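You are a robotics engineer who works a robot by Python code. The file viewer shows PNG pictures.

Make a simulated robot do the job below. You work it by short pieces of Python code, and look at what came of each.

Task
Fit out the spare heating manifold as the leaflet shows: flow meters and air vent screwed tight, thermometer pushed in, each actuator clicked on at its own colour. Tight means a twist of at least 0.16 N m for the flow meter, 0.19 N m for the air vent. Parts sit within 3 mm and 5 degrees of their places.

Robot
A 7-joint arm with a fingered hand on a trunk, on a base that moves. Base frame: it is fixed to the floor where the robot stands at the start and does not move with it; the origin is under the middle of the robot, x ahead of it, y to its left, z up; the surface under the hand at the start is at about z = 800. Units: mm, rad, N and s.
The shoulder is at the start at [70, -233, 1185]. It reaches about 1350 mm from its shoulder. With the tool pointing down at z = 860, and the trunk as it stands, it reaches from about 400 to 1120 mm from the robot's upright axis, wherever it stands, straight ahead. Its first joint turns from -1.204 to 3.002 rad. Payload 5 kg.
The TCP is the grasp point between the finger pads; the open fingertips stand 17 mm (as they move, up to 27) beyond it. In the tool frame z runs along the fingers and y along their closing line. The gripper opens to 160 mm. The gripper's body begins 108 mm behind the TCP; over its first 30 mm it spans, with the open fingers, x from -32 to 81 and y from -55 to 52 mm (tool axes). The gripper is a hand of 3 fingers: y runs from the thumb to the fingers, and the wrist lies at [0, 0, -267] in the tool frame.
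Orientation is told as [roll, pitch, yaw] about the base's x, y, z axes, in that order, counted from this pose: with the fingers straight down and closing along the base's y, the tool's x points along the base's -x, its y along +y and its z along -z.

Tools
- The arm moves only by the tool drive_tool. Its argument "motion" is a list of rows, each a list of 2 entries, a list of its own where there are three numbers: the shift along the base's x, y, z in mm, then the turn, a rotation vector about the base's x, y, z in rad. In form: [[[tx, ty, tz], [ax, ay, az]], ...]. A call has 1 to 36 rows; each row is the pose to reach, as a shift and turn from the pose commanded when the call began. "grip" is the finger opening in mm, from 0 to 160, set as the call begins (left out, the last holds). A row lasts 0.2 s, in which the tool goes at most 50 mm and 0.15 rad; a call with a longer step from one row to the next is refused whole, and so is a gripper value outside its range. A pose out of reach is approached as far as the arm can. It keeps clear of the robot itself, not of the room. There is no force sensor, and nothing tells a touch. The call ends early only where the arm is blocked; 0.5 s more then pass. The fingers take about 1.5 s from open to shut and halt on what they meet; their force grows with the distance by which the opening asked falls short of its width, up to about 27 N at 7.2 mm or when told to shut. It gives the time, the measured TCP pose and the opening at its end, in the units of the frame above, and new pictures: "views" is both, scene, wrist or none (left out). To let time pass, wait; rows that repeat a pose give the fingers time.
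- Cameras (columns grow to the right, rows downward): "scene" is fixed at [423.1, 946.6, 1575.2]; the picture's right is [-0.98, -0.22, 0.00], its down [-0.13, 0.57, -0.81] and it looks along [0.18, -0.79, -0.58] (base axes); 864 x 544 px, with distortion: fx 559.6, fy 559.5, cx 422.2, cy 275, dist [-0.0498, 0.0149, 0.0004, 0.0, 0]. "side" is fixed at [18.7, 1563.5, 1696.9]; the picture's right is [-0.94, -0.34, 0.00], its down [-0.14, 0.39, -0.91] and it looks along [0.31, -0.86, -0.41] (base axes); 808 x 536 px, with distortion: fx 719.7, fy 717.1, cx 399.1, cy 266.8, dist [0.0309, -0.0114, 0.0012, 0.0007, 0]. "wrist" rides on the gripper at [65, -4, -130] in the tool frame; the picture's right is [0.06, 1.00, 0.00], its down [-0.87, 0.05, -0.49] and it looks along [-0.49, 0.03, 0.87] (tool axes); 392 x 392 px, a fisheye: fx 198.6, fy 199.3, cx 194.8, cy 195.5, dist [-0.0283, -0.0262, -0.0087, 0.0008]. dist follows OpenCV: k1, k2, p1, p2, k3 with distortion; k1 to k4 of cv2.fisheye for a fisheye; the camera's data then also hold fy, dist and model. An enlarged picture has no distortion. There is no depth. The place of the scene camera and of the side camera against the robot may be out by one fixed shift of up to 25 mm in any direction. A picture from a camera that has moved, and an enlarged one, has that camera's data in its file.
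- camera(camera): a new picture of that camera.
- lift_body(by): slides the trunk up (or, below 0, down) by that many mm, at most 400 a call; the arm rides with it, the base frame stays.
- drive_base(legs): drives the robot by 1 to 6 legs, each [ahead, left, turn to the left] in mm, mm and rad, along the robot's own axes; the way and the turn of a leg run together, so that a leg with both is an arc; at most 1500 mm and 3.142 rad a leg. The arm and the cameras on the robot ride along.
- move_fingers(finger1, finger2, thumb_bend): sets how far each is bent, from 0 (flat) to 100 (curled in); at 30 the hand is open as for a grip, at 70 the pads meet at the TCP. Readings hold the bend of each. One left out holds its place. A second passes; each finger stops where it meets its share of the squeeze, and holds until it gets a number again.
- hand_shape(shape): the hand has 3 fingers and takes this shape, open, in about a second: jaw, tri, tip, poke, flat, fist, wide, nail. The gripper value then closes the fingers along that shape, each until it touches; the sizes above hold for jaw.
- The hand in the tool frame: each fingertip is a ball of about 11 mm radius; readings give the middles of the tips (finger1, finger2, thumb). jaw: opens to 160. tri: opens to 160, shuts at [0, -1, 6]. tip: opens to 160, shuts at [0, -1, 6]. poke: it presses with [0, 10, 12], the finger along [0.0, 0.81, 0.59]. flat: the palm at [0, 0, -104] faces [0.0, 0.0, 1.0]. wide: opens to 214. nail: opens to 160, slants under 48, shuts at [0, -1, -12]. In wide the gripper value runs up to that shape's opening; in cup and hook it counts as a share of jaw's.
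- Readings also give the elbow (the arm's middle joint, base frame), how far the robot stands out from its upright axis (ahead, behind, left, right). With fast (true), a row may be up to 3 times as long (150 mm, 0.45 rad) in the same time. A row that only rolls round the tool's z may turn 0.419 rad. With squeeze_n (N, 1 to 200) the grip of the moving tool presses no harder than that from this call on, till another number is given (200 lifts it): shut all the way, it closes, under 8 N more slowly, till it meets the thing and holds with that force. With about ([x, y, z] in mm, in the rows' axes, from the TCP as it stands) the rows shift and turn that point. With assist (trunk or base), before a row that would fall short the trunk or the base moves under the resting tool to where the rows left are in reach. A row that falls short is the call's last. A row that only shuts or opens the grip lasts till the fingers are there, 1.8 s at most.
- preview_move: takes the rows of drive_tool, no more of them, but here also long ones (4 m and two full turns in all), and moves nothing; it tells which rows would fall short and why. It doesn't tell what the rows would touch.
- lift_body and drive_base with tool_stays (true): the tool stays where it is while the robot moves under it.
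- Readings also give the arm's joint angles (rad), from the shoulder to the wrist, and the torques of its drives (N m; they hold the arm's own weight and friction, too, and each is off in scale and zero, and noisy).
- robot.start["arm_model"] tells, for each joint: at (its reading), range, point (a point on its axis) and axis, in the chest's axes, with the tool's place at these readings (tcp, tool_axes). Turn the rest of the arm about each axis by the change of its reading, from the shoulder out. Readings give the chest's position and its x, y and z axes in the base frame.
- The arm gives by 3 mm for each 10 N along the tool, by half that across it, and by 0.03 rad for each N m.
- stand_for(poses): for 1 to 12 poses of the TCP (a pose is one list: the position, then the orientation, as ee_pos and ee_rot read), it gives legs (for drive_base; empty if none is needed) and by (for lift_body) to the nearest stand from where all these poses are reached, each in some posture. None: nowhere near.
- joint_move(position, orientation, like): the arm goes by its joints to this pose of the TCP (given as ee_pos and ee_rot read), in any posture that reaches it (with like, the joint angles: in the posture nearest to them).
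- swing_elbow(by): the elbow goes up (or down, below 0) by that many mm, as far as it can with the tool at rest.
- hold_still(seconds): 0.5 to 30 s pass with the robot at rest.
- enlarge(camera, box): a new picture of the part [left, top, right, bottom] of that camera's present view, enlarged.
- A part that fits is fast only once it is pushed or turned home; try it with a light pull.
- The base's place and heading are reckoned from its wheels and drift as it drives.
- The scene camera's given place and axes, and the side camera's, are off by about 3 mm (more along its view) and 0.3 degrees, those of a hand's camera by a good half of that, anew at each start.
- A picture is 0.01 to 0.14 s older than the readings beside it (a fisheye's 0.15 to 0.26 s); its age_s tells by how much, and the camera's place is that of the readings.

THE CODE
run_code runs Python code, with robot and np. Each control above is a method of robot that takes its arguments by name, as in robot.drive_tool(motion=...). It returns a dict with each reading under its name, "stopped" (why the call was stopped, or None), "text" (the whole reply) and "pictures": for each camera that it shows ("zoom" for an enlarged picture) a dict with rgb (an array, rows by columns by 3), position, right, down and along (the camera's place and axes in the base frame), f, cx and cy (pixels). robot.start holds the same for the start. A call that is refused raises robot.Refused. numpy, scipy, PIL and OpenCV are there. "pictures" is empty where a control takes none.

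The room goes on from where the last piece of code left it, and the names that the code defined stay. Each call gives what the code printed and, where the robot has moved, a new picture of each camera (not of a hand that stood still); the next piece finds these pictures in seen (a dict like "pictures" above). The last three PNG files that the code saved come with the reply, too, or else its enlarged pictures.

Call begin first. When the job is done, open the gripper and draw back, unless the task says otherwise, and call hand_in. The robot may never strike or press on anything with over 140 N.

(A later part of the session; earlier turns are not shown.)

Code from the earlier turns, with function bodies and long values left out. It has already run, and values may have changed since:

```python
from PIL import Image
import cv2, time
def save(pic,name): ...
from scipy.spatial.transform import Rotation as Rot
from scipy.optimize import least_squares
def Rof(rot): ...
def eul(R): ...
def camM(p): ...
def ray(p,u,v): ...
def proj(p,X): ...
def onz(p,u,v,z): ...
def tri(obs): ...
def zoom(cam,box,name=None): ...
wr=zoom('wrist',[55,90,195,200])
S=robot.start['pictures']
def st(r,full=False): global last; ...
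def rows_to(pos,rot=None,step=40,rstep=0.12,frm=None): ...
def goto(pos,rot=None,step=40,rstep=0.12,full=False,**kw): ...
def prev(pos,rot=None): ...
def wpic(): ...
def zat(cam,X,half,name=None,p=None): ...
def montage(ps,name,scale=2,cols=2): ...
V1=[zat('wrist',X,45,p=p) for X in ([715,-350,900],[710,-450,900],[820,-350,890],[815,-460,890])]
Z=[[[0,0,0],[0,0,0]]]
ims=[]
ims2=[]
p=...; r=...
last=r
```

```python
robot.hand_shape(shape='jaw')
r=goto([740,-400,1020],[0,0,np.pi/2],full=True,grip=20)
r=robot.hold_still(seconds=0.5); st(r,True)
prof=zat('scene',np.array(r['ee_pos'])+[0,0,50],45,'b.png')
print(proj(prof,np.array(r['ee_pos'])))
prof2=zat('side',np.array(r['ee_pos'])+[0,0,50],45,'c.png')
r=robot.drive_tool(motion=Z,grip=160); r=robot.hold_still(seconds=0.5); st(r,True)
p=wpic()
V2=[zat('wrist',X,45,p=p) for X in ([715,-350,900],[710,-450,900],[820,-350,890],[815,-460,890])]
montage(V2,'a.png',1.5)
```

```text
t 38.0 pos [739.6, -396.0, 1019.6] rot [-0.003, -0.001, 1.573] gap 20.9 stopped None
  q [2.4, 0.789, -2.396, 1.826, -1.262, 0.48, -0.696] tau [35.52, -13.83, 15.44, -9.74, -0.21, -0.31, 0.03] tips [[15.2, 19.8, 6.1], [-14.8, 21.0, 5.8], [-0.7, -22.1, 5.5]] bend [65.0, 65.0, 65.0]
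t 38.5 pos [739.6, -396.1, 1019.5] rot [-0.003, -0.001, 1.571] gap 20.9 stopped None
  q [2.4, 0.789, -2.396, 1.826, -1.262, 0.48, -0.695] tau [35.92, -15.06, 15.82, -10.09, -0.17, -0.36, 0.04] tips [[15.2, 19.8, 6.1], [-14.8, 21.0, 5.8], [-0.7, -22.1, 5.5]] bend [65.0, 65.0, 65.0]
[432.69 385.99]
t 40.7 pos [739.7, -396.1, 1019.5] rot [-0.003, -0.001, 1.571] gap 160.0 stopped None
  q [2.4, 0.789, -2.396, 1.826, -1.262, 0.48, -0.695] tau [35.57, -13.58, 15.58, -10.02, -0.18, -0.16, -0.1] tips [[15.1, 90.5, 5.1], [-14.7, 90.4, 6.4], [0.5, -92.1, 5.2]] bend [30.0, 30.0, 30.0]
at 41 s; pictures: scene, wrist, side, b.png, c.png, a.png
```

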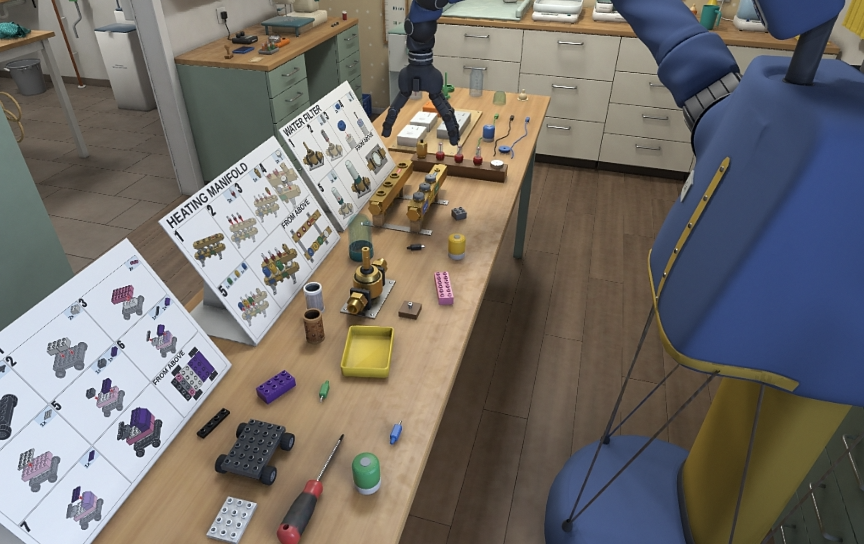

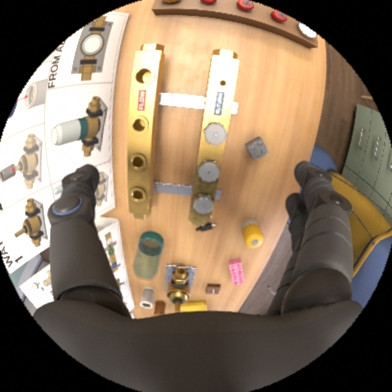

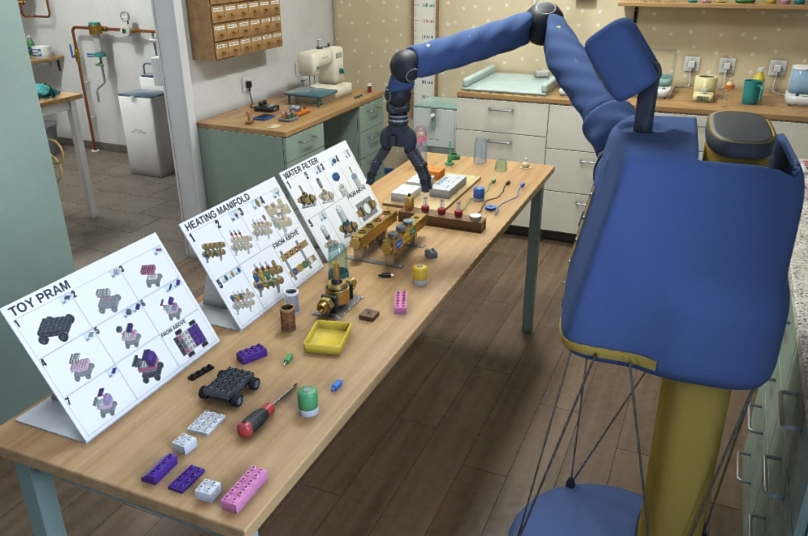

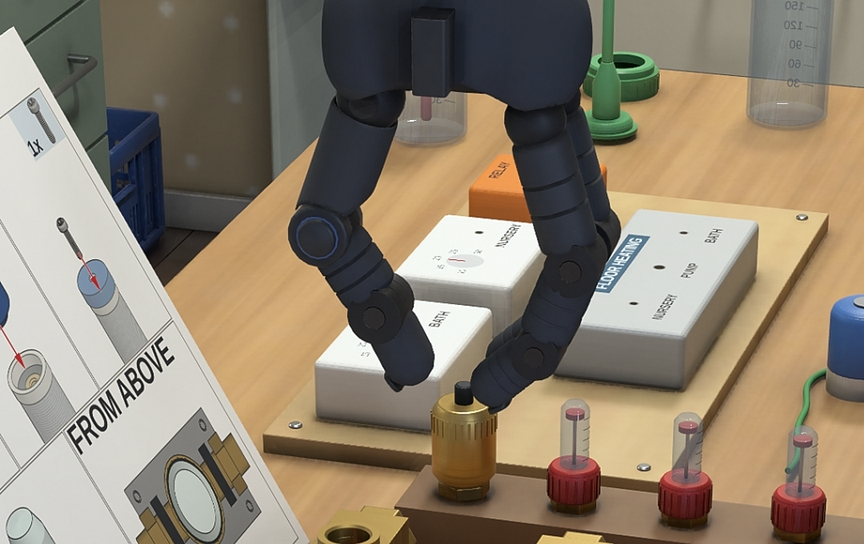

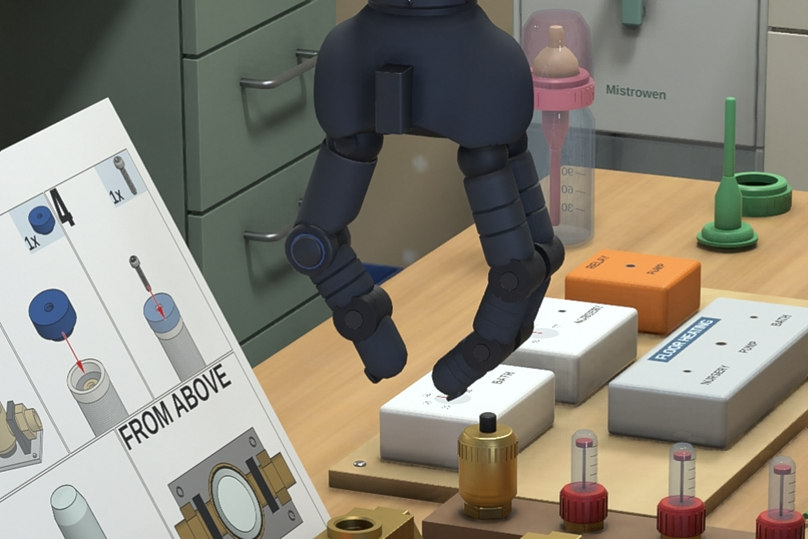

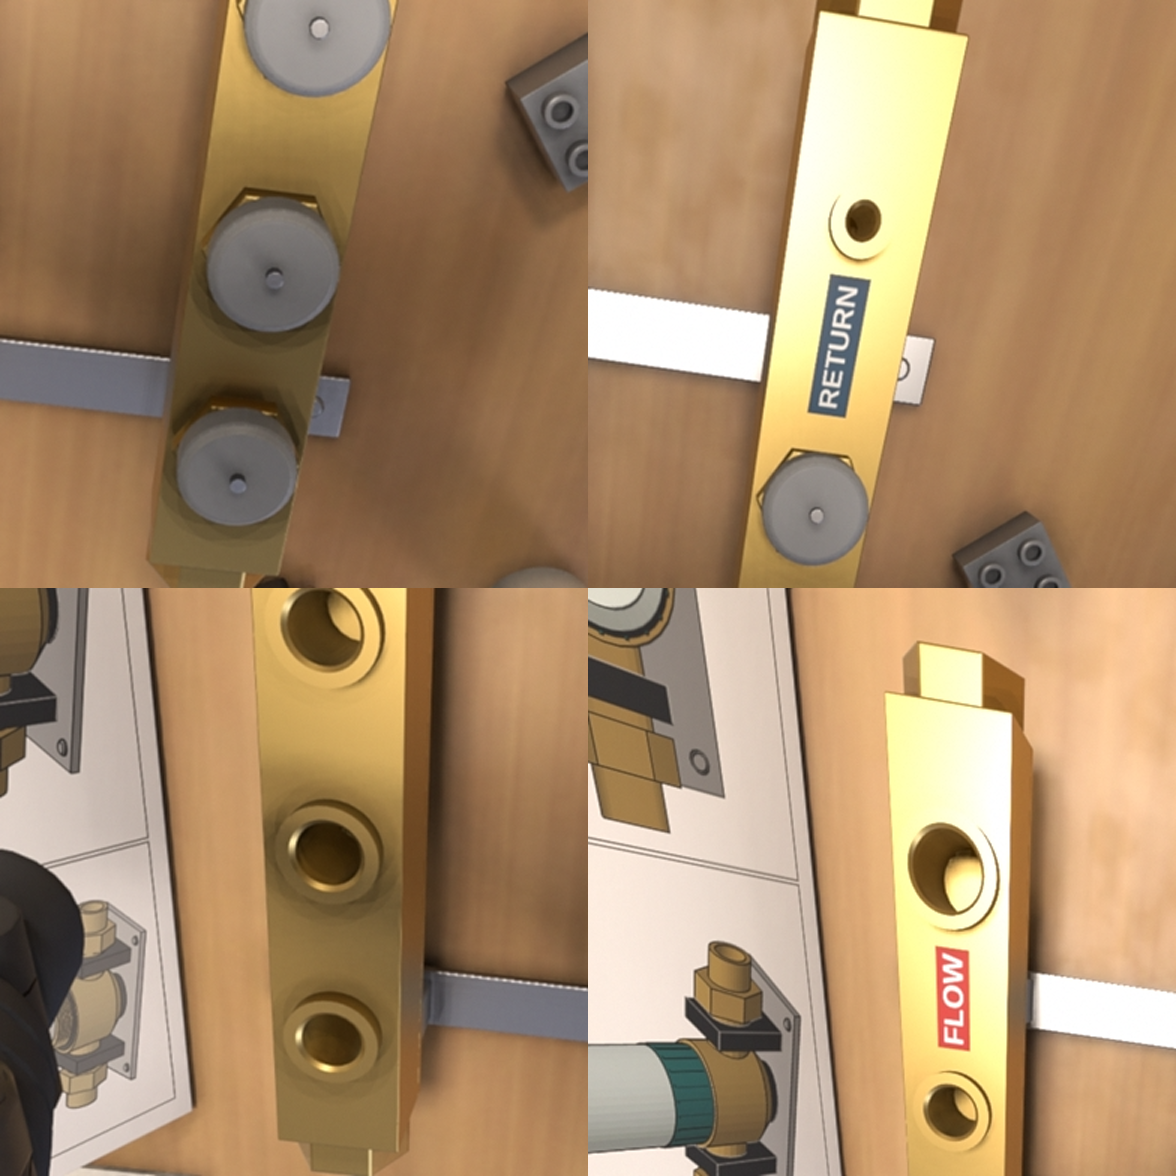

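```python
pose2=last
r=goto([740,-400,1020],[0,0,np.pi*0.95],full=True)
r=robot.hold_still(seconds=0.5); st(r,True); pose3=r
p=wpic()
TG=([715,-350,900],[710,-450,900],[820,-350,890],[815,-460,890])
V3=[zat('wrist',X,45,p=p) for X in TG]
montage(V3,'a.png',1.5)
r=goto([750,-400,1020],[0,0,0.5])
r=goto([760,-400,1020],[0,0,-np.pi/2],full=True)
r=robot.hold_still(seconds=0.5); st(r,True); pose4=r
p=wpic()
V4=[zat('wrist',X,45,p=p) for X in TG]
montage(V4,'b.png',1.5)
```

```text
t 43.4 pos [739.8, -399.9, 1019.6] rot [-0.001, -0.003, 2.986] gap 160.0 stopped None
  q [2.403, 0.791, -2.405, 1.82, -1.262, 0.485, -2.121] tau [34.95, -14.6, 15.05, -9.86, -0.18, -0.35, 0.1] tips [[15.1, 90.5, 5.1], [-14.7, 90.4, 6.4], [0.5, -92.1, 5.2]] bend [30.0, 30.0, 30.0]
t 43.9 pos [739.9, -400.1, 1019.5] rot [-0.005, -0.002, 2.981] gap 160.0 stopped None
  q [2.403, 0.791, -2.403, 1.82, -1.262, 0.485, -2.117] tau [36.57, -14.48, 15.84, -9.58, -0.3, -0.36, 0.01] tips [[15.1, 90.5, 5.1], [-14.7, 90.4, 6.4], [0.5, -92.1, 5.2]] bend [30.0, 30.0, 30.0]
t 48.5 pos [749.8, -401.4, 1019.6] rot [0.009, 0.005, 0.502] gap 160.0 stopped None
t 52.5 pos [758.9, -399.4, 1021.8] rot [-0.007, 0.0, -1.571] gap 160.0 stopped None
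  q [2.313, 0.801, -2.281, 1.756, -1.356, 0.456, 2.391] tau [36.83, -13.84, 16.32, -8.86, -0.12, -0.5, 0.14] tips [[15.1, 90.5, 5.1], [-14.7, 90.4, 6.4], [0.5, -92.1, 5.2]] bend [30.0, 30.0, 30.0]
t 53.0 pos [759.1, -399.3, 1022.0] rot [-0.006, 0.0, -1.567] gap 160.0 stopped None
  q [2.313, 0.801, -2.281, 1.756, -1.356, 0.456, 2.389] tau [36.54, -12.44, 16.61, -9.53, -0.23, -0.44, 0.04] tips [[15.1, 90.5, 5.1], [-14.7, 90.4, 6.4], [0.5, -92.1, 5.2]] bend [30.0, 30.0, 30.0]
at 53 s; pictures: scene, wrist, side, a.png, b.png
```

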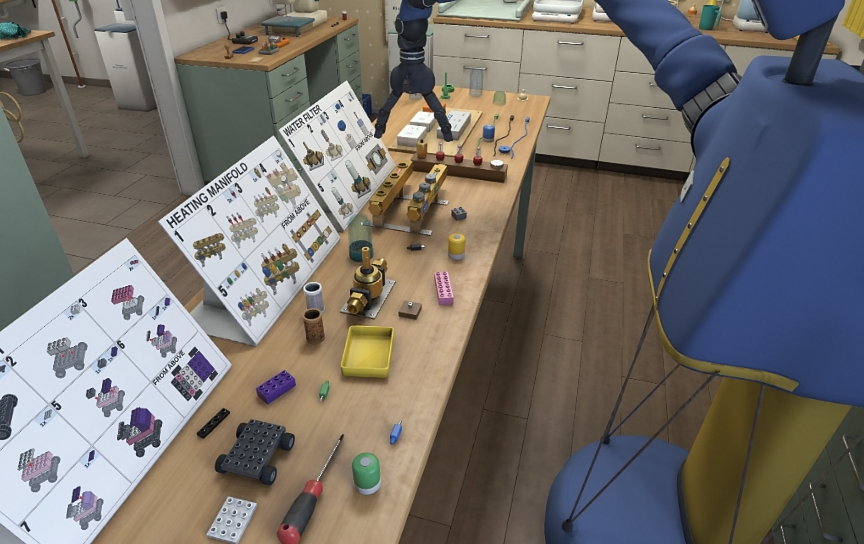

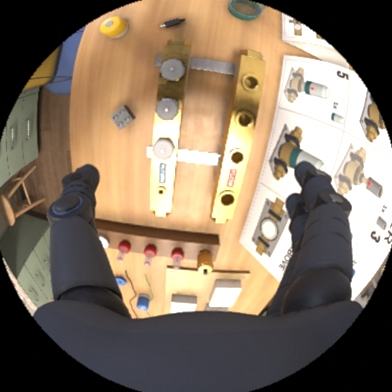

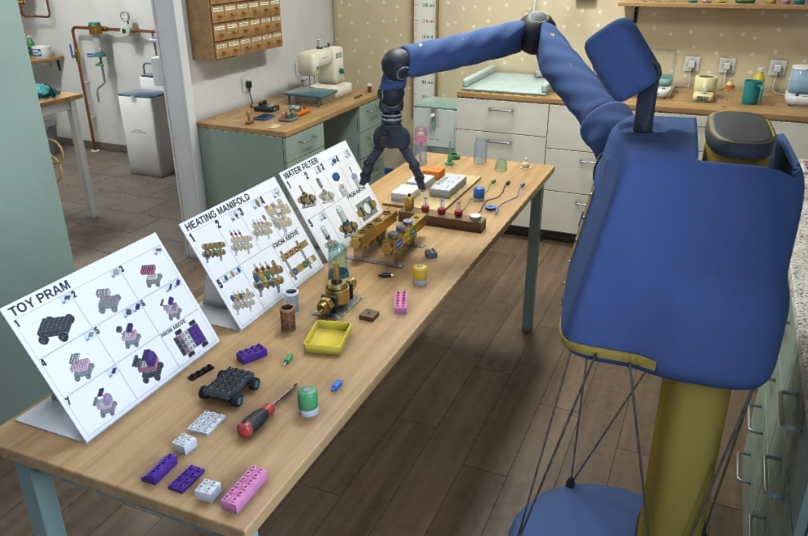

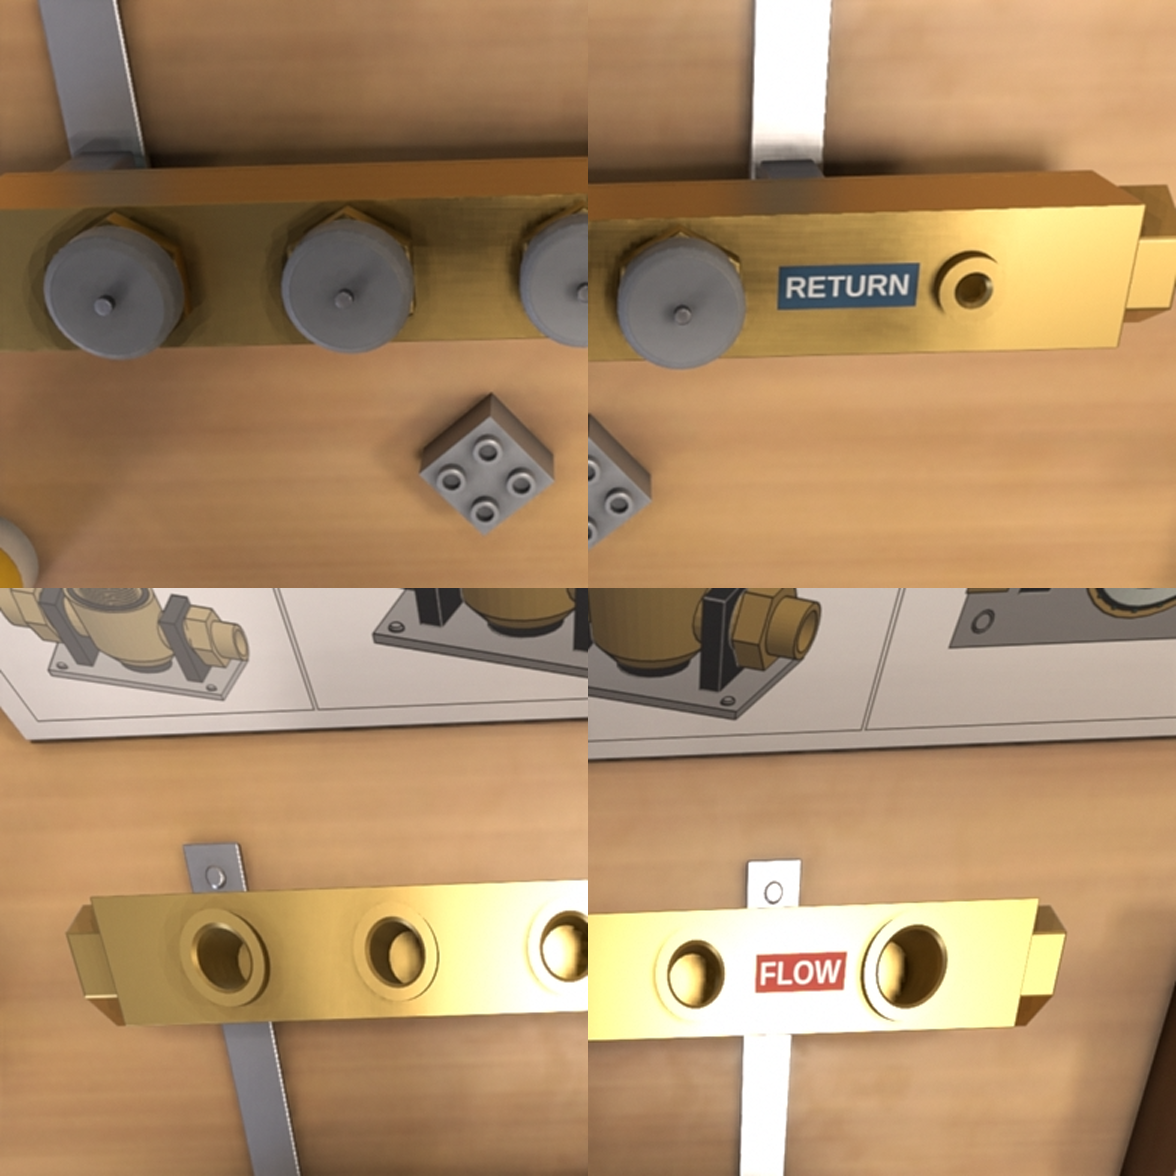

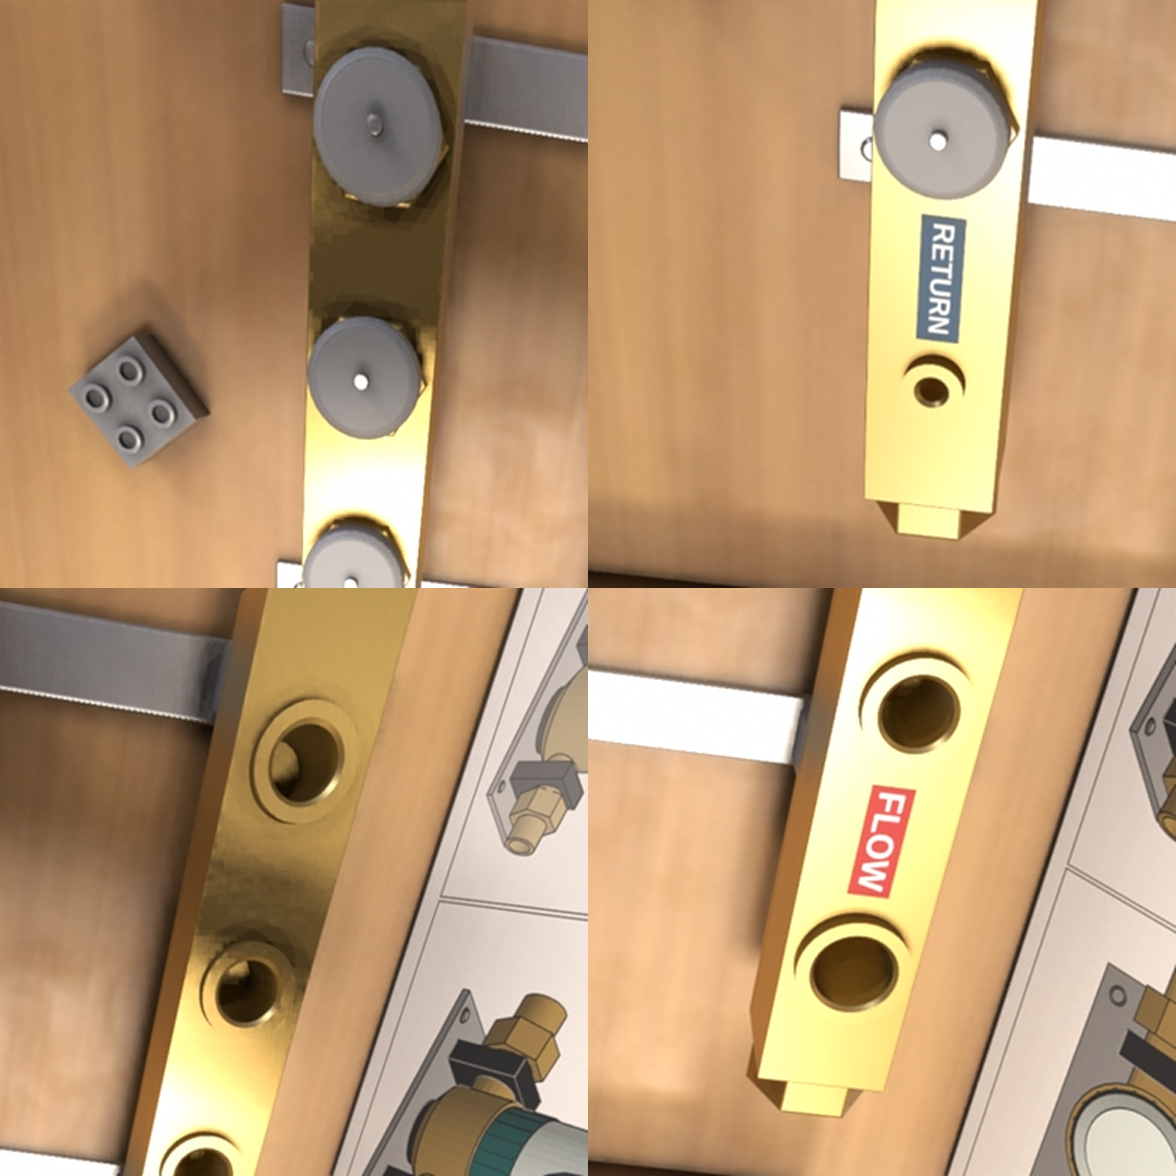

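```python
def mo(V,x,y,s=1.5,cols=2):
    T=392*s; i=int(x//T)+cols*int(y//T)
    return (V[i],((x%T)+0.5)/s-0.5,((y%T)+0.5)/s-0.5)
OBS={'cb':[mo(V1,449,395),mo(V2,238,484),mo(V3,103,306),mo(V4,374,124),(wr,308,221)],
'cy':[mo(V1,234,365),mo(V2,275,279),mo(V3,344,298),mo(V4,361,382),(wr,252,215)],
'cg':[mo(V1,1086,390),mo(V2,320,28),mo(V2,817,516),mo(V3,682,315),mo(V4,938,140),(wr,195,208)],
'th':[mo(V1,820,345),mo(V2,862,220),mo(V3,974,291),mo(V4,931,392),(wr,130,197)],
'p1':[mo(V1,445,910),mo(V2,332,1040),mo(V3,221,957),mo(V4,307,763),(wr,309,310)],
'p2':[mo(V1,234,889),mo(V2,328,856),mo(V3,397,951),mo(V4,247,990),(wr,260,305)],
'p3':[mo(V1,1083,912),mo(V2,324,631),mo(V2,951,1112),mo(V3,696,974),mo(V4,919,713),(wr,212,300)],
'p4':[mo(V1,809,882),mo(V2,949,869),mo(V3,912,966),mo(V4,853,973)]}
for k,o in OBS.items(): print(k,*tri(o))
def corr(p,c):
    q=dict(p); M=camM(p)
    q['position']=np.array(p['position'])+M.T@c[:3]
    M2=Rot.from_rotvec(c[3:6]).as_matrix()@M
    q['right'],q['down'],q['along']=M2
    return q
keys=list(OBS)
def res(x):
    c=x[:6]; out=[]
    for i,k in enumerate(keys):
        X=x[6+3*i:9+3*i]
        for p,u,v in OBS[k]:
            o,d=ray(corr(p,c),u,v); out+=list(np.cross(X-o,d)/0.4)
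    return np.r_[out,c[:3]/1.5,c[3:]/0.003]
x0=np.r_[np.zeros(6),np.concatenate([tri(OBS[k])[0] for k in keys])]
s=least_squares(res,x0,x_scale=np.r_[1,1,1,.003,.003,.003,np.ones(24)])
CW=s.x[:6]; print(CW[:3],CW[3:]*1000)
P={}
for k in keys:
    X,e=tri([(corr(p,CW),u,v) for p,u,v in OBS[k]]); P[k]=X; print(k,X,e)
```

```text
cb [ 723.21 -300.39  899.82] [1.4  1.59 1.18 2.07 0.5 ]
cy [ 719.9  -355.22  900.08] [1.2  1.88 1.34 1.89 0.44]
cg [ 716.09 -409.88  900.36] [1.09 1.68 1.59 1.17 2.26 1.04]
th [ 711.96 -479.14  888.22] [0.83 1.76 1.8  1.68 1.58]
p1 [ 827.08 -306.92  886.08] [1.15 1.98 0.92 2.26 0.16]
p2 [ 823.05 -362.09  887.7 ] [1.28 1.9  1.8  1.9  0.46]
p3 [ 819.41 -416.61  887.36] [1.17 1.87 1.79 1.41 2.41 1.11]
p4 [ 814.88 -486.43  887.18] [1.37 2.61 1.32 2.18]
[-1.7   1.03  0.71] [-2.43 -0.22 -0.15]
cb [ 723.48 -301.39  901.97] [0.89 0.47 0.8  0.61 0.88]
cy [ 720.18 -355.71  902.4 ] [0.46 0.37 0.55 0.49 0.06]
cg [ 716.63 -409.79  902.69] [0.69 0.43 0.25 0.76 0.8  0.35]
th [ 712.21 -478.39  890.66] [0.78 0.4  0.94 0.5  0.99]
p1 [ 826.35 -307.9   888.34] [0.58 0.75 0.96 0.86 0.36]
p2 [ 822.27 -362.55  890.14] [0.65 0.45 0.13 1.17 0.46]
p3 [ 818.87 -416.5   889.92] [0.65 0.58 0.64 0.6  0.91 0.63]
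p4 [ 814.21 -485.63  889.4 ] [0.76 1.   0.33 0.76]
at 53 s; pictures: none, as the robot has not moved
```

```python
def wz(X,half,p=None):
    p=p or wpic()
    return corr(zat('wrist',X,half,p=corr(p,CW)),np.zeros(6))
def settle(t=0.5,full=False): return st(robot.hold_still(seconds=t),full)
RK=([790,-640,885],[728,-632,880],[668,-626,880],[606,-620,880],[548,-615,865],[712,-478,890])
r=goto([680,-580,1000],[0,0,-np.pi/2]); settle(full=True)
p=wpic(); V5=[zat('wrist',X,32,p=p) for X in RK]; montage(V5,'a.png',1.25,3)
r=goto([680,-620,1000],[0,0,0]); settle(full=True)
p=wpic(); V6=[zat('wrist',X,32,p=p) for X in RK]; montage(V6,'b.png',1.25,3)
```

```text
t 54.4 pos [681.1, -582.8, 996.2] rot [0.003, 0.002, -1.574] gap 160.0 stopped None
t 54.9 pos [680.9, -583.2, 996.3] rot [0.004, -0.001, -1.574] gap 160.0 stopped None
  q [2.468, 1.082, -2.44, 1.775, -1.457, 0.351, 2.114] tau [28.16, -21.1, 17.59, -5.96, -0.22, -0.22, 0.02] tips [[15.1, 90.5, 5.1], [-14.7, 90.4, 6.4], [0.5, -92.1, 5.2]] bend [30.0, 30.0, 30.0]
t 58.0 pos [680.6, -616.9, 1003.6] rot [0.0, 0.004, 0.003] gap 160.0 stopped None
t 58.5 pos [680.6, -616.9, 1003.5] rot [0.002, 0.004, -0.003] gap 160.0 stopped None
  q [2.539, 1.068, -2.555, 1.724, -1.429, 0.387, 0.469] tau [28.24, -22.61, 17.11, -7.07, -0.21, -0.36, 0.05] tips [[15.1, 90.5, 5.1], [-14.7, 90.4, 6.4], [0.5, -92.1, 5.2]] bend [30.0, 30.0, 30.0]
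at 59 s; pictures: scene, wrist, side, a.png, b.png
```

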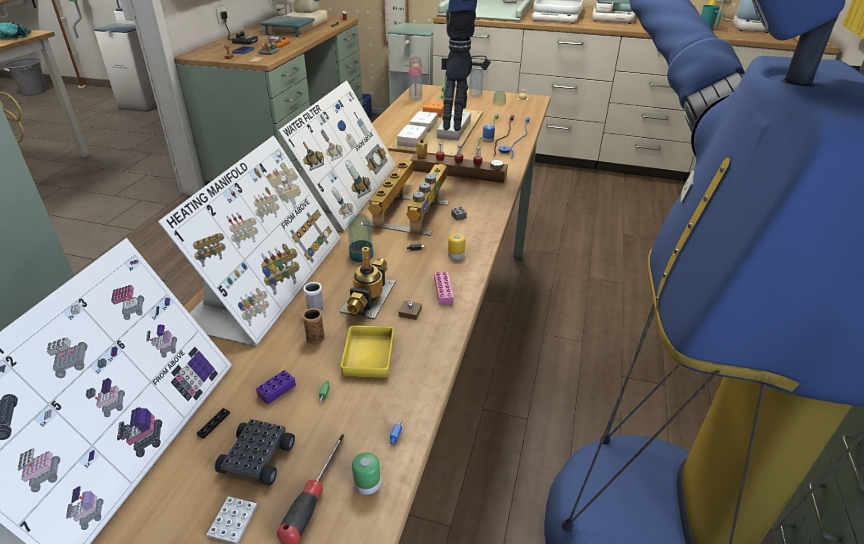

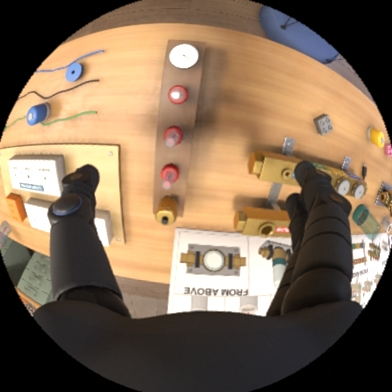

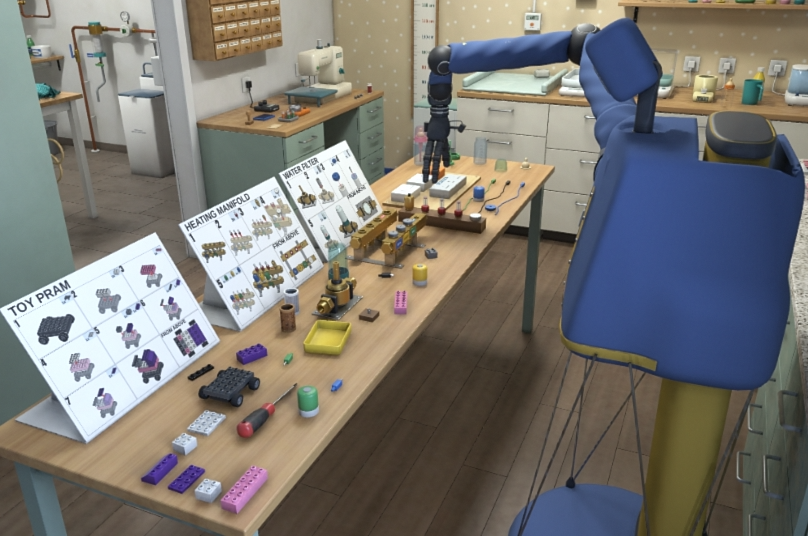

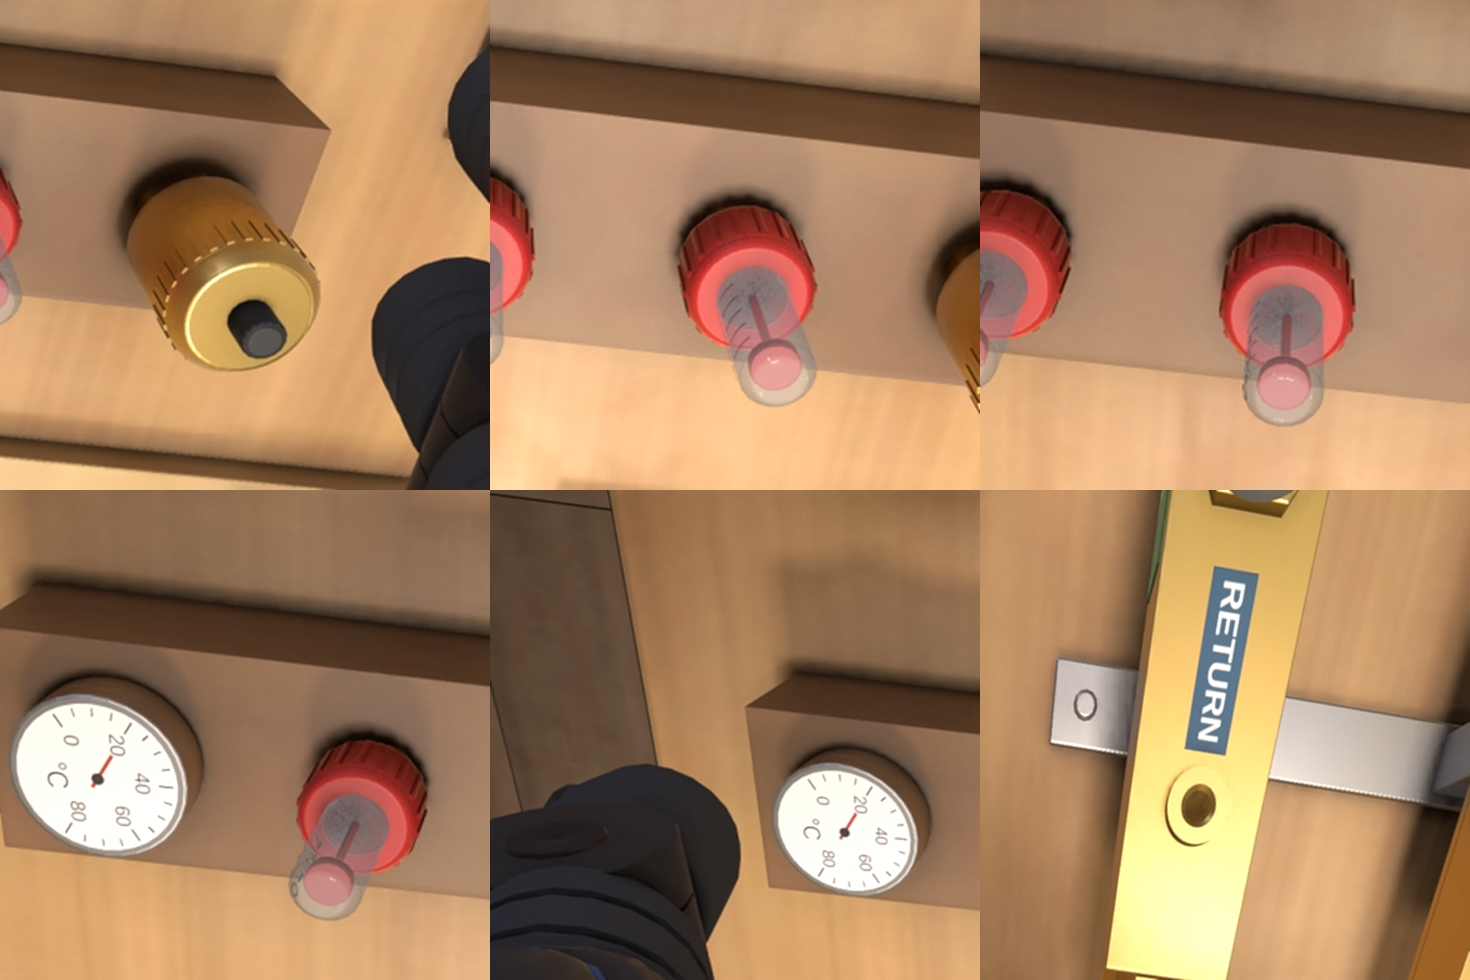

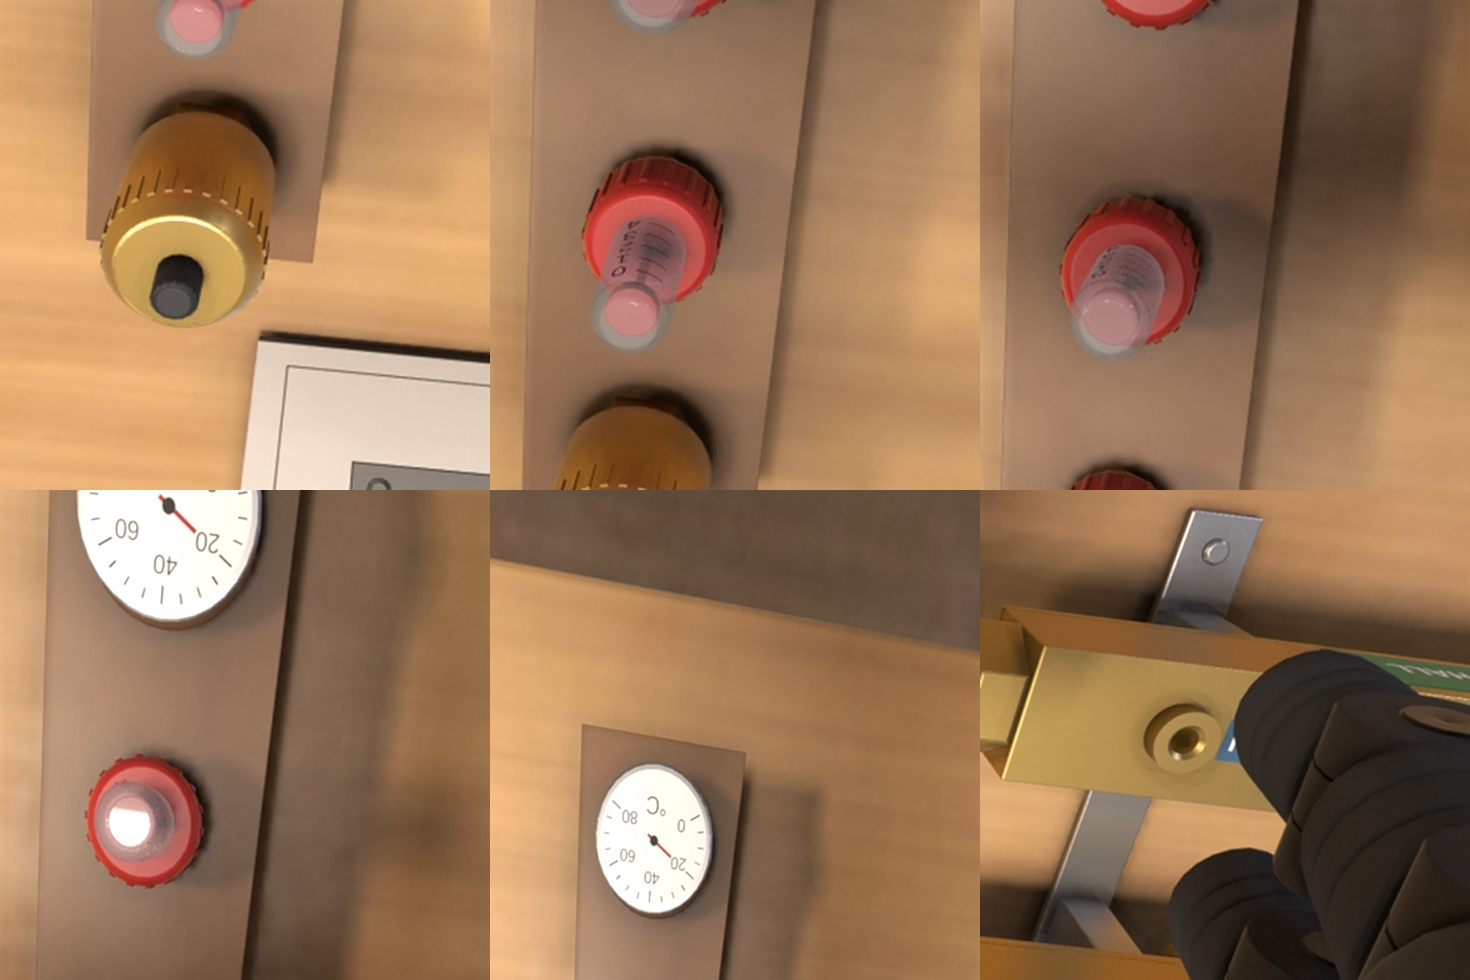

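```python
def m3(V,x,y): return mo(V,x,y,1.25,3)
OBS['th']+= [m3(V5,1198,805),m3(V6,1188,742)]
OBS['vt']=[m3(V5,263,341),m3(V6,173,300)]
OBS['f1']=[m3(V5,774,366),m3(V6,632,311)]
OBS['f2']=[m3(V5,1283,385),m3(V6,1111,319)]
OBS['f3']=[m3(V5,326,882),m3(V6,130,825)]
OBS['td']=[m3(V5,97,779),m3(V5,844,832),m3(V6,168,506),m3(V6,654,840)]
def bundle():
    global keys,CW
    keys=list(OBS)
    x0=np.r_[np.zeros(6),np.concatenate([tri(OBS[k])[0] for k in keys])]
    s=least_squares(res,x0,x_scale=np.r_[1,1,1,.003,.003,.003,np.ones(3*len(keys))])
    CW=s.x[:6]; print(CW[:3],CW[3:]*1000)
    for k in keys:
        X,e=tri([(corr(p,CW),u,v) for p,u,v in OBS[k]]); P[k]=X; print(k,X,e)
bundle()
for i in range(3): st(robot.drive_tool(motion=Z*2),True)
print(last['text'])
```

```text
[-2.42  0.54  0.48] [-2.11 -3.05 -1.26]
cb [ 723.34 -300.95  900.69] [0.77 0.52 0.58 0.71 1.01]
cy [ 720.02 -355.49  900.92] [0.32 0.44 0.43 0.57 0.22]
cg [ 716.44 -409.87  900.99] [0.6  0.48 0.3  0.69 0.85 0.41]
th [ 711.79 -479.49  887.31] [0.51 0.09 1.28 0.37 1.42 0.41 0.4 ]
p1 [ 826.72 -307.44  886.87] [0.47 0.93 0.79 1.03 0.63]
p2 [ 822.69 -362.35  888.45] [0.6  0.56 0.13 1.27 0.66]
p3 [ 819.34 -416.64  887.98] [0.54 0.63 0.68 0.49 0.97 0.45]
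p4 [ 814.71 -486.23  887.53] [0.63 1.1  0.19 0.78]
vt [ 797.28 -656.57  897.17] [0.09 0.09]
f1 [ 737.31 -652.29  889.51] [0.14 0.14]
f2 [ 677.5  -648.4   889.27] [0.38 0.38]
f3 [ 617.48 -644.55  888.85] [0.57 0.57]
td [ 557.28 -640.4   851.37] [0.08 0.16 0.22 0.1 ]
t 59.0 pos [680.7, -616.9, 1003.5] rot [0.002, 0.004, -0.003] gap 160.0 stopped None
  q [2.539, 1.068, -2.555, 1.724, -1.429, 0.387, 0.469] tau [28.23, -23.29, 16.64, -7.93, -0.17, -0.31, -0.16] tips [[15.1, 90.5, 5.1], [-14.7, 90.4, 6.4], [0.5, -92.1, 5.2]] bend [30.0, 30.0, 30.0]
t 59.5 pos [680.7, -616.9, 1003.5] rot [0.002, 0.004, -0.003] gap 160.0 stopped None
  q [2.539, 1.068, -2.555, 1.724, -1.429, 0.387, 0.469] tau [27.7, -23.06, 16.84, -7.54, -0.08, -0.32, 0.01] tips [[15.1, 90.5, 5.1], [-14.7, 90.4, 6.4], [0.5, -92.1, 5.2]] bend [30.0, 30.0, 30.0]
t 60.0 pos [680.7, -616.9, 1003.5] rot [0.002, 0.004, -0.003] gap 160.0 stopped None
  q [2.539, 1.068, -2.555, 1.724, -1.429, 0.387, 0.469] tau [28.33, -22.78, 16.84, -8.35, -0.25, -0.36, 0.02] tips [[15.1, 90.5, 5.1], [-14.7, 90.4, 6.4], [0.5, -92.1, 5.2]] bend [30.0, 30.0, 30.0]
t: 60.0
ee_pos: [680.7, -616.9, 1003.5]
ee_rot: [0.002, 0.004, -0.003]
finger_gap: 160.0
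shape: jaw
bend: [30.0, 30.0, 30.0]
fingertips: [[15.1, 90.5, 5.1], [-14.7, 90.4, 6.4], [0.5, -92.1, 5.2]]
joint angles: [2.539, 1.068, -2.555, 1.724, -1.429, 0.387, 0.469]
joint torques: [28.33, -22.78, 16.84, -8.35, -0.25, -0.36, 0.02]
elbow: [263.4, -715.2, 1404.7]
joints allow a turn about the tool's z of: [2.443, -3.316]
trunk travel left (down, up): [-575.0, 365.0]
robot x, y, heading: [2.6, -1.4, -0.003]
stands out: [737.0, 280.0, 280.0, 820.0]
chest position: [4.3, -6.0, 1184.4]
chest axes: [[1.0, 0.0, -0.0034], [0.0, 1.0, 0.0058], [0.0034, -0.0058, 1.0]]
at 60 s; pictures: scene, wrist, side
```

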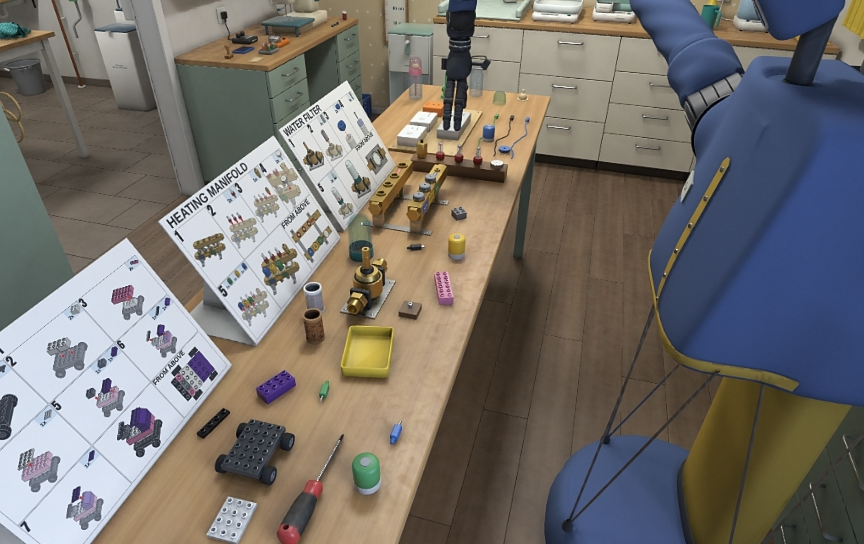

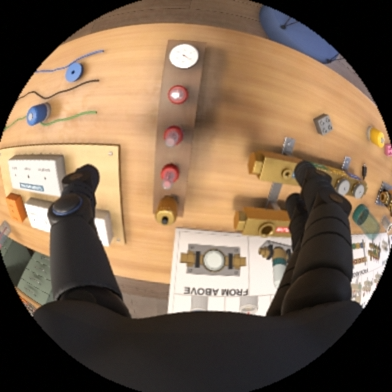

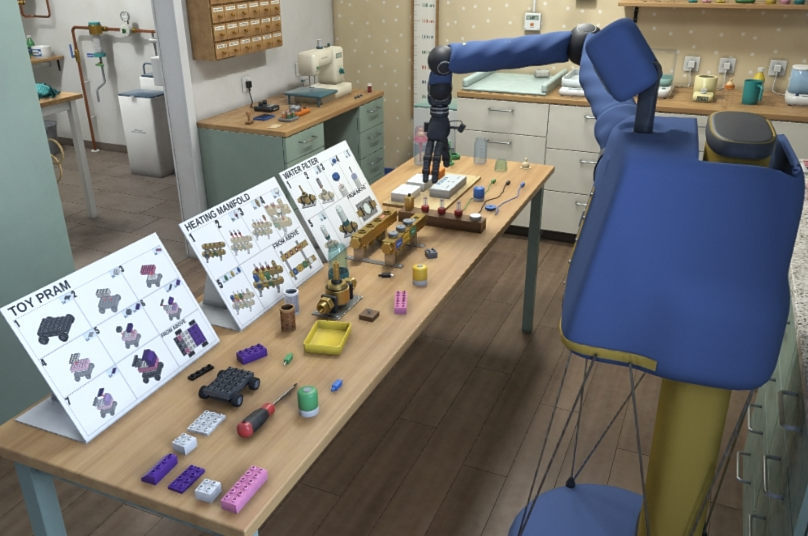

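```python
AM=robot.start['arm_model']
qa=np.array(AM['at']);QR=np.array(AM['range']);PT=np.array(AM['point']);AX=np.array(AM['axis']);AX/=np.linalg.norm(AX,axis=1)[:,None]
def fk(q,all=False):
    R=np.eye(3);t=np.zeros(3);pts=[];axs=[]
    for i in range(7):
        pts.append(R@PT[i]+t);axs.append(R@AX[i])
        Ri=Rot.from_rotvec(AX[i]*(q[i]-qa[i])).as_matrix()
        t=t+R@(PT[i]-Ri@PT[i]);R=R@Ri
    p=R@np.array(AM['tcp'])+t;Rt=R@np.array(AM['tool_axes']).T
    return (p,Rt,np.array(pts),np.array(axs)) if all else (p,Rt)
C=np.array(last['chest axes']).T;cp=np.array(last['chest position'])
p_,R_=fk(last['joint angles']);print(C@p_+cp,eul(C@R_))
def ik(pos,rot,dz,q0):
    tgt=np.array(pos)-cp-[0,0,dz];Rt=Rof(rot)
    mid=QR.mean(1);hw=(QR[:,1]-QR[:,0])/2
    def f(q):
        p,R=fk(q)
        return np.r_[(p-tgt)/2,Rot.from_matrix(R@Rt.T).as_rotvec()*200,(((q-mid)/hw)**4)[:6]*0.3]
    s=least_squares(f,np.clip(q0,QR[:,0]+.01,QR[:,1]-.01),bounds=(QR[:,0],QR[:,1]))
    q=s.x;return q,np.linalg.norm(f(q)[:6]),np.minimum(q-QR[:,0],QR[:,1]-q)[:6].min(),fk(q,True)[2][3]+cp+[0,0,dz]
for dz in [0,150,300]:
    for pos in ([822,-362,905],[737,-652,865],[557,-640,850],[712,-479,900]):
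        q,e,m,el=ik(pos,[0,0,0],dz,np.array(last['joint angles']));print(dz,pos,q,round(e,2),round(m,2),el)
rng=np.random.default_rng(0)
for i in range(12):
    q,e,m,el=ik([750,-500,900],[0,0,0],150,rng.uniform(QR[:,0],QR[:,1]))
    if e<1:print(q,round(m,2),el)
```

```text
[ 676.28 -612.37 1008.93] [-0. -0. -0.]
0 [822, -362, 905] [ 2.07  0.72 -2.23  1.62 -1.23  0.35  0.84] 0.0 0.23 [ 468.09 -582.11 1379.02]
0 [737, -652, 865] [ 2.1   1.1  -2.29  1.53 -1.34  0.24  0.37] 0.0 0.12 [ 321.74 -723.15 1306.81]
0 [557, -640, 850] [ 2.47  1.42 -2.54  1.95 -1.47  0.09  0.47] 0.0 0.0 [ 158.4  -786.62 1251.27]
0 [712, -479, 900] [ 2.18  1.   -2.29  1.83 -1.31  0.26  0.75] 0.0 0.16 [ 351.1  -692.01 1354.48]
150 [822, -362, 905] [ 1.8   0.75 -2.11  1.58 -1.18  0.17  0.82] 0.0 0.28 [ 495.39 -593.79 1416.57]
150 [737, -652, 865] [ 1.72  1.13 -2.06  1.47 -1.23  0.1   0.34] 0.0 0.23 [ 339.49 -727.89 1361.89]
150 [557, -640, 850] [ 1.58  1.45 -1.87  1.88 -1.3  -0.08  0.42] 0.0 0.17 [ 175.73 -787.36 1328.22]
150 [712, -479, 900] [ 1.83  1.04 -2.12  1.78 -1.23  0.07  0.72] 0.0 0.24 [ 376.24 -702.33 1399.55]
300 [822, -362, 905] [ 1.51  0.73 -1.97  1.45 -1.13  0.01  0.73] 0.0 0.34 [ 508.21 -585.24 1447.77]
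300 [737, -652, 865] [ 1.35  1.07 -1.83  1.32 -1.11  0.01  0.26] 0.0 0.36 [ 359.96 -711.52 1414.81]
300 [557, -640, 850] [ 1.1   1.35 -1.63  1.73 -1.07 -0.17  0.34] 0.0 0.39 [ 209.39 -775.27 1415.27]
300 [712, -479, 900] [ 1.47  1.02 -1.92  1.65 -1.14 -0.09  0.63] 0.0 0.33 [ 392.55 -693.51 1442.02]
[-1.01  2.35  0.43  1.71 -0.81  0.29  0.81] 0.14 [ 431.44 -621.69 1525.71]
[ 1.81  1.   -2.11  1.67 -1.22  0.1   0.65] 0.24 [ 393.89 -690.26 1399.62]
[ 1.81  1.   -2.11  1.67 -1.22  0.1   0.65] 0.24 [ 393.89 -690.26 1399.62]
at 60 s; pictures: none, as the robot has not moved
```

```python
r=st(robot.lift_body(by=280),True)
print(r['text'])
goto([690,-650,1000],[0,0,0],full=True); settle(full=True)
print(last['text'])
```

```text
t 63.7 pos [680.3, -617.8, 1281.5] rot [0.0, 0.004, -0.003] gap 160.0 stopped None
  q [2.539, 1.068, -2.555, 1.728, -1.428, 0.386, 0.473] tau [28.16, -22.44, 15.97, -6.31, -0.33, -0.43, 0.05] tips [[15.1, 90.5, 5.1], [-14.7, 90.4, 6.4], [0.5, -92.1, 5.2]] bend [30.0, 30.0, 30.0]
t: 63.7
ee_pos: [680.3, -617.8, 1281.5]
ee_rot: [0.0, 0.004, -0.003]
finger_gap: 160.0
shape: jaw
bend: [30.0, 30.0, 30.0]
fingertips: [[15.1, 90.5, 5.1], [-14.7, 90.4, 6.4], [0.5, -92.1, 5.2]]
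joint angles: [2.539, 1.068, -2.555, 1.728, -1.428, 0.386, 0.473]
joint torques: [28.16, -22.44, 15.97, -6.31, -0.33, -0.43, 0.05]
elbow: [260.6, -713.5, 1685.5]
trunk travel left (down, up): [-855.0, 85.0]
robot x, y, heading: [2.6, -1.4, -0.003]
stands out: [737.0, 280.0, 280.0, 821.0]
chest position: [4.2, -8.9, 1464.0]
chest axes: [[1.0, 0.0, -0.0032], [0.0, 1.0, 0.0056], [0.0032, -0.0056, 1.0]]
t 66.4 pos [691.6, -648.8, 1003.6] rot [0.0, -0.004, 0.005] gap 160.0 stopped None
  q [1.913, 1.19, -2.26, 1.632, -1.189, 0.094, 0.414] tau [29.42, -10.82, 17.06, -1.29, -0.21, -0.4, 0.05] tips [[15.1, 90.5, 5.1], [-14.7, 90.4, 6.4], [0.5, -92.1, 5.2]] bend [30.0, 30.0, 30.0]
t 66.9 pos [691.8, -648.6, 1003.5] rot [0.0, -0.004, 0.005] gap 160.0 stopped None
  q [1.911, 1.19, -2.26, 1.632, -1.189, 0.094, 0.414] tau [30.98, -10.37, 17.04, -2.04, -0.13, -0.25, -0.05] tips [[15.1, 90.5, 5.1], [-14.7, 90.4, 6.4], [0.5, -92.1, 5.2]] bend [30.0, 30.0, 30.0]
t: 66.9
ee_pos: [691.8, -648.6, 1003.5]
ee_rot: [0.0, -0.004, 0.005]
finger_gap: 160.0
shape: jaw
bend: [30.0, 30.0, 30.0]
fingertips: [[15.1, 90.5, 5.1], [-14.7, 90.4, 6.4], [0.5, -92.1, 5.2]]
joint angles: [1.911, 1.19, -2.26, 1.632, -1.189, 0.094, 0.414]
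joint torques: [30.98, -10.37, 17.04, -2.04, -0.13, -0.25, -0.05]
elbow: [301.3, -745.3, 1524.7]
trunk travel left (down, up): [-855.0, 85.0]
robot x, y, heading: [2.6, -1.4, -0.003]
stands out: [751.0, 280.0, 280.0, 842.0]
chest position: [4.6, -10.6, 1465.2]
chest axes: [[1.0, 0.0, -0.0036], [0.0, 1.0, 0.0062], [0.0036, -0.0062, 1.0]]
at 67 s; pictures: scene, wrist, side
```

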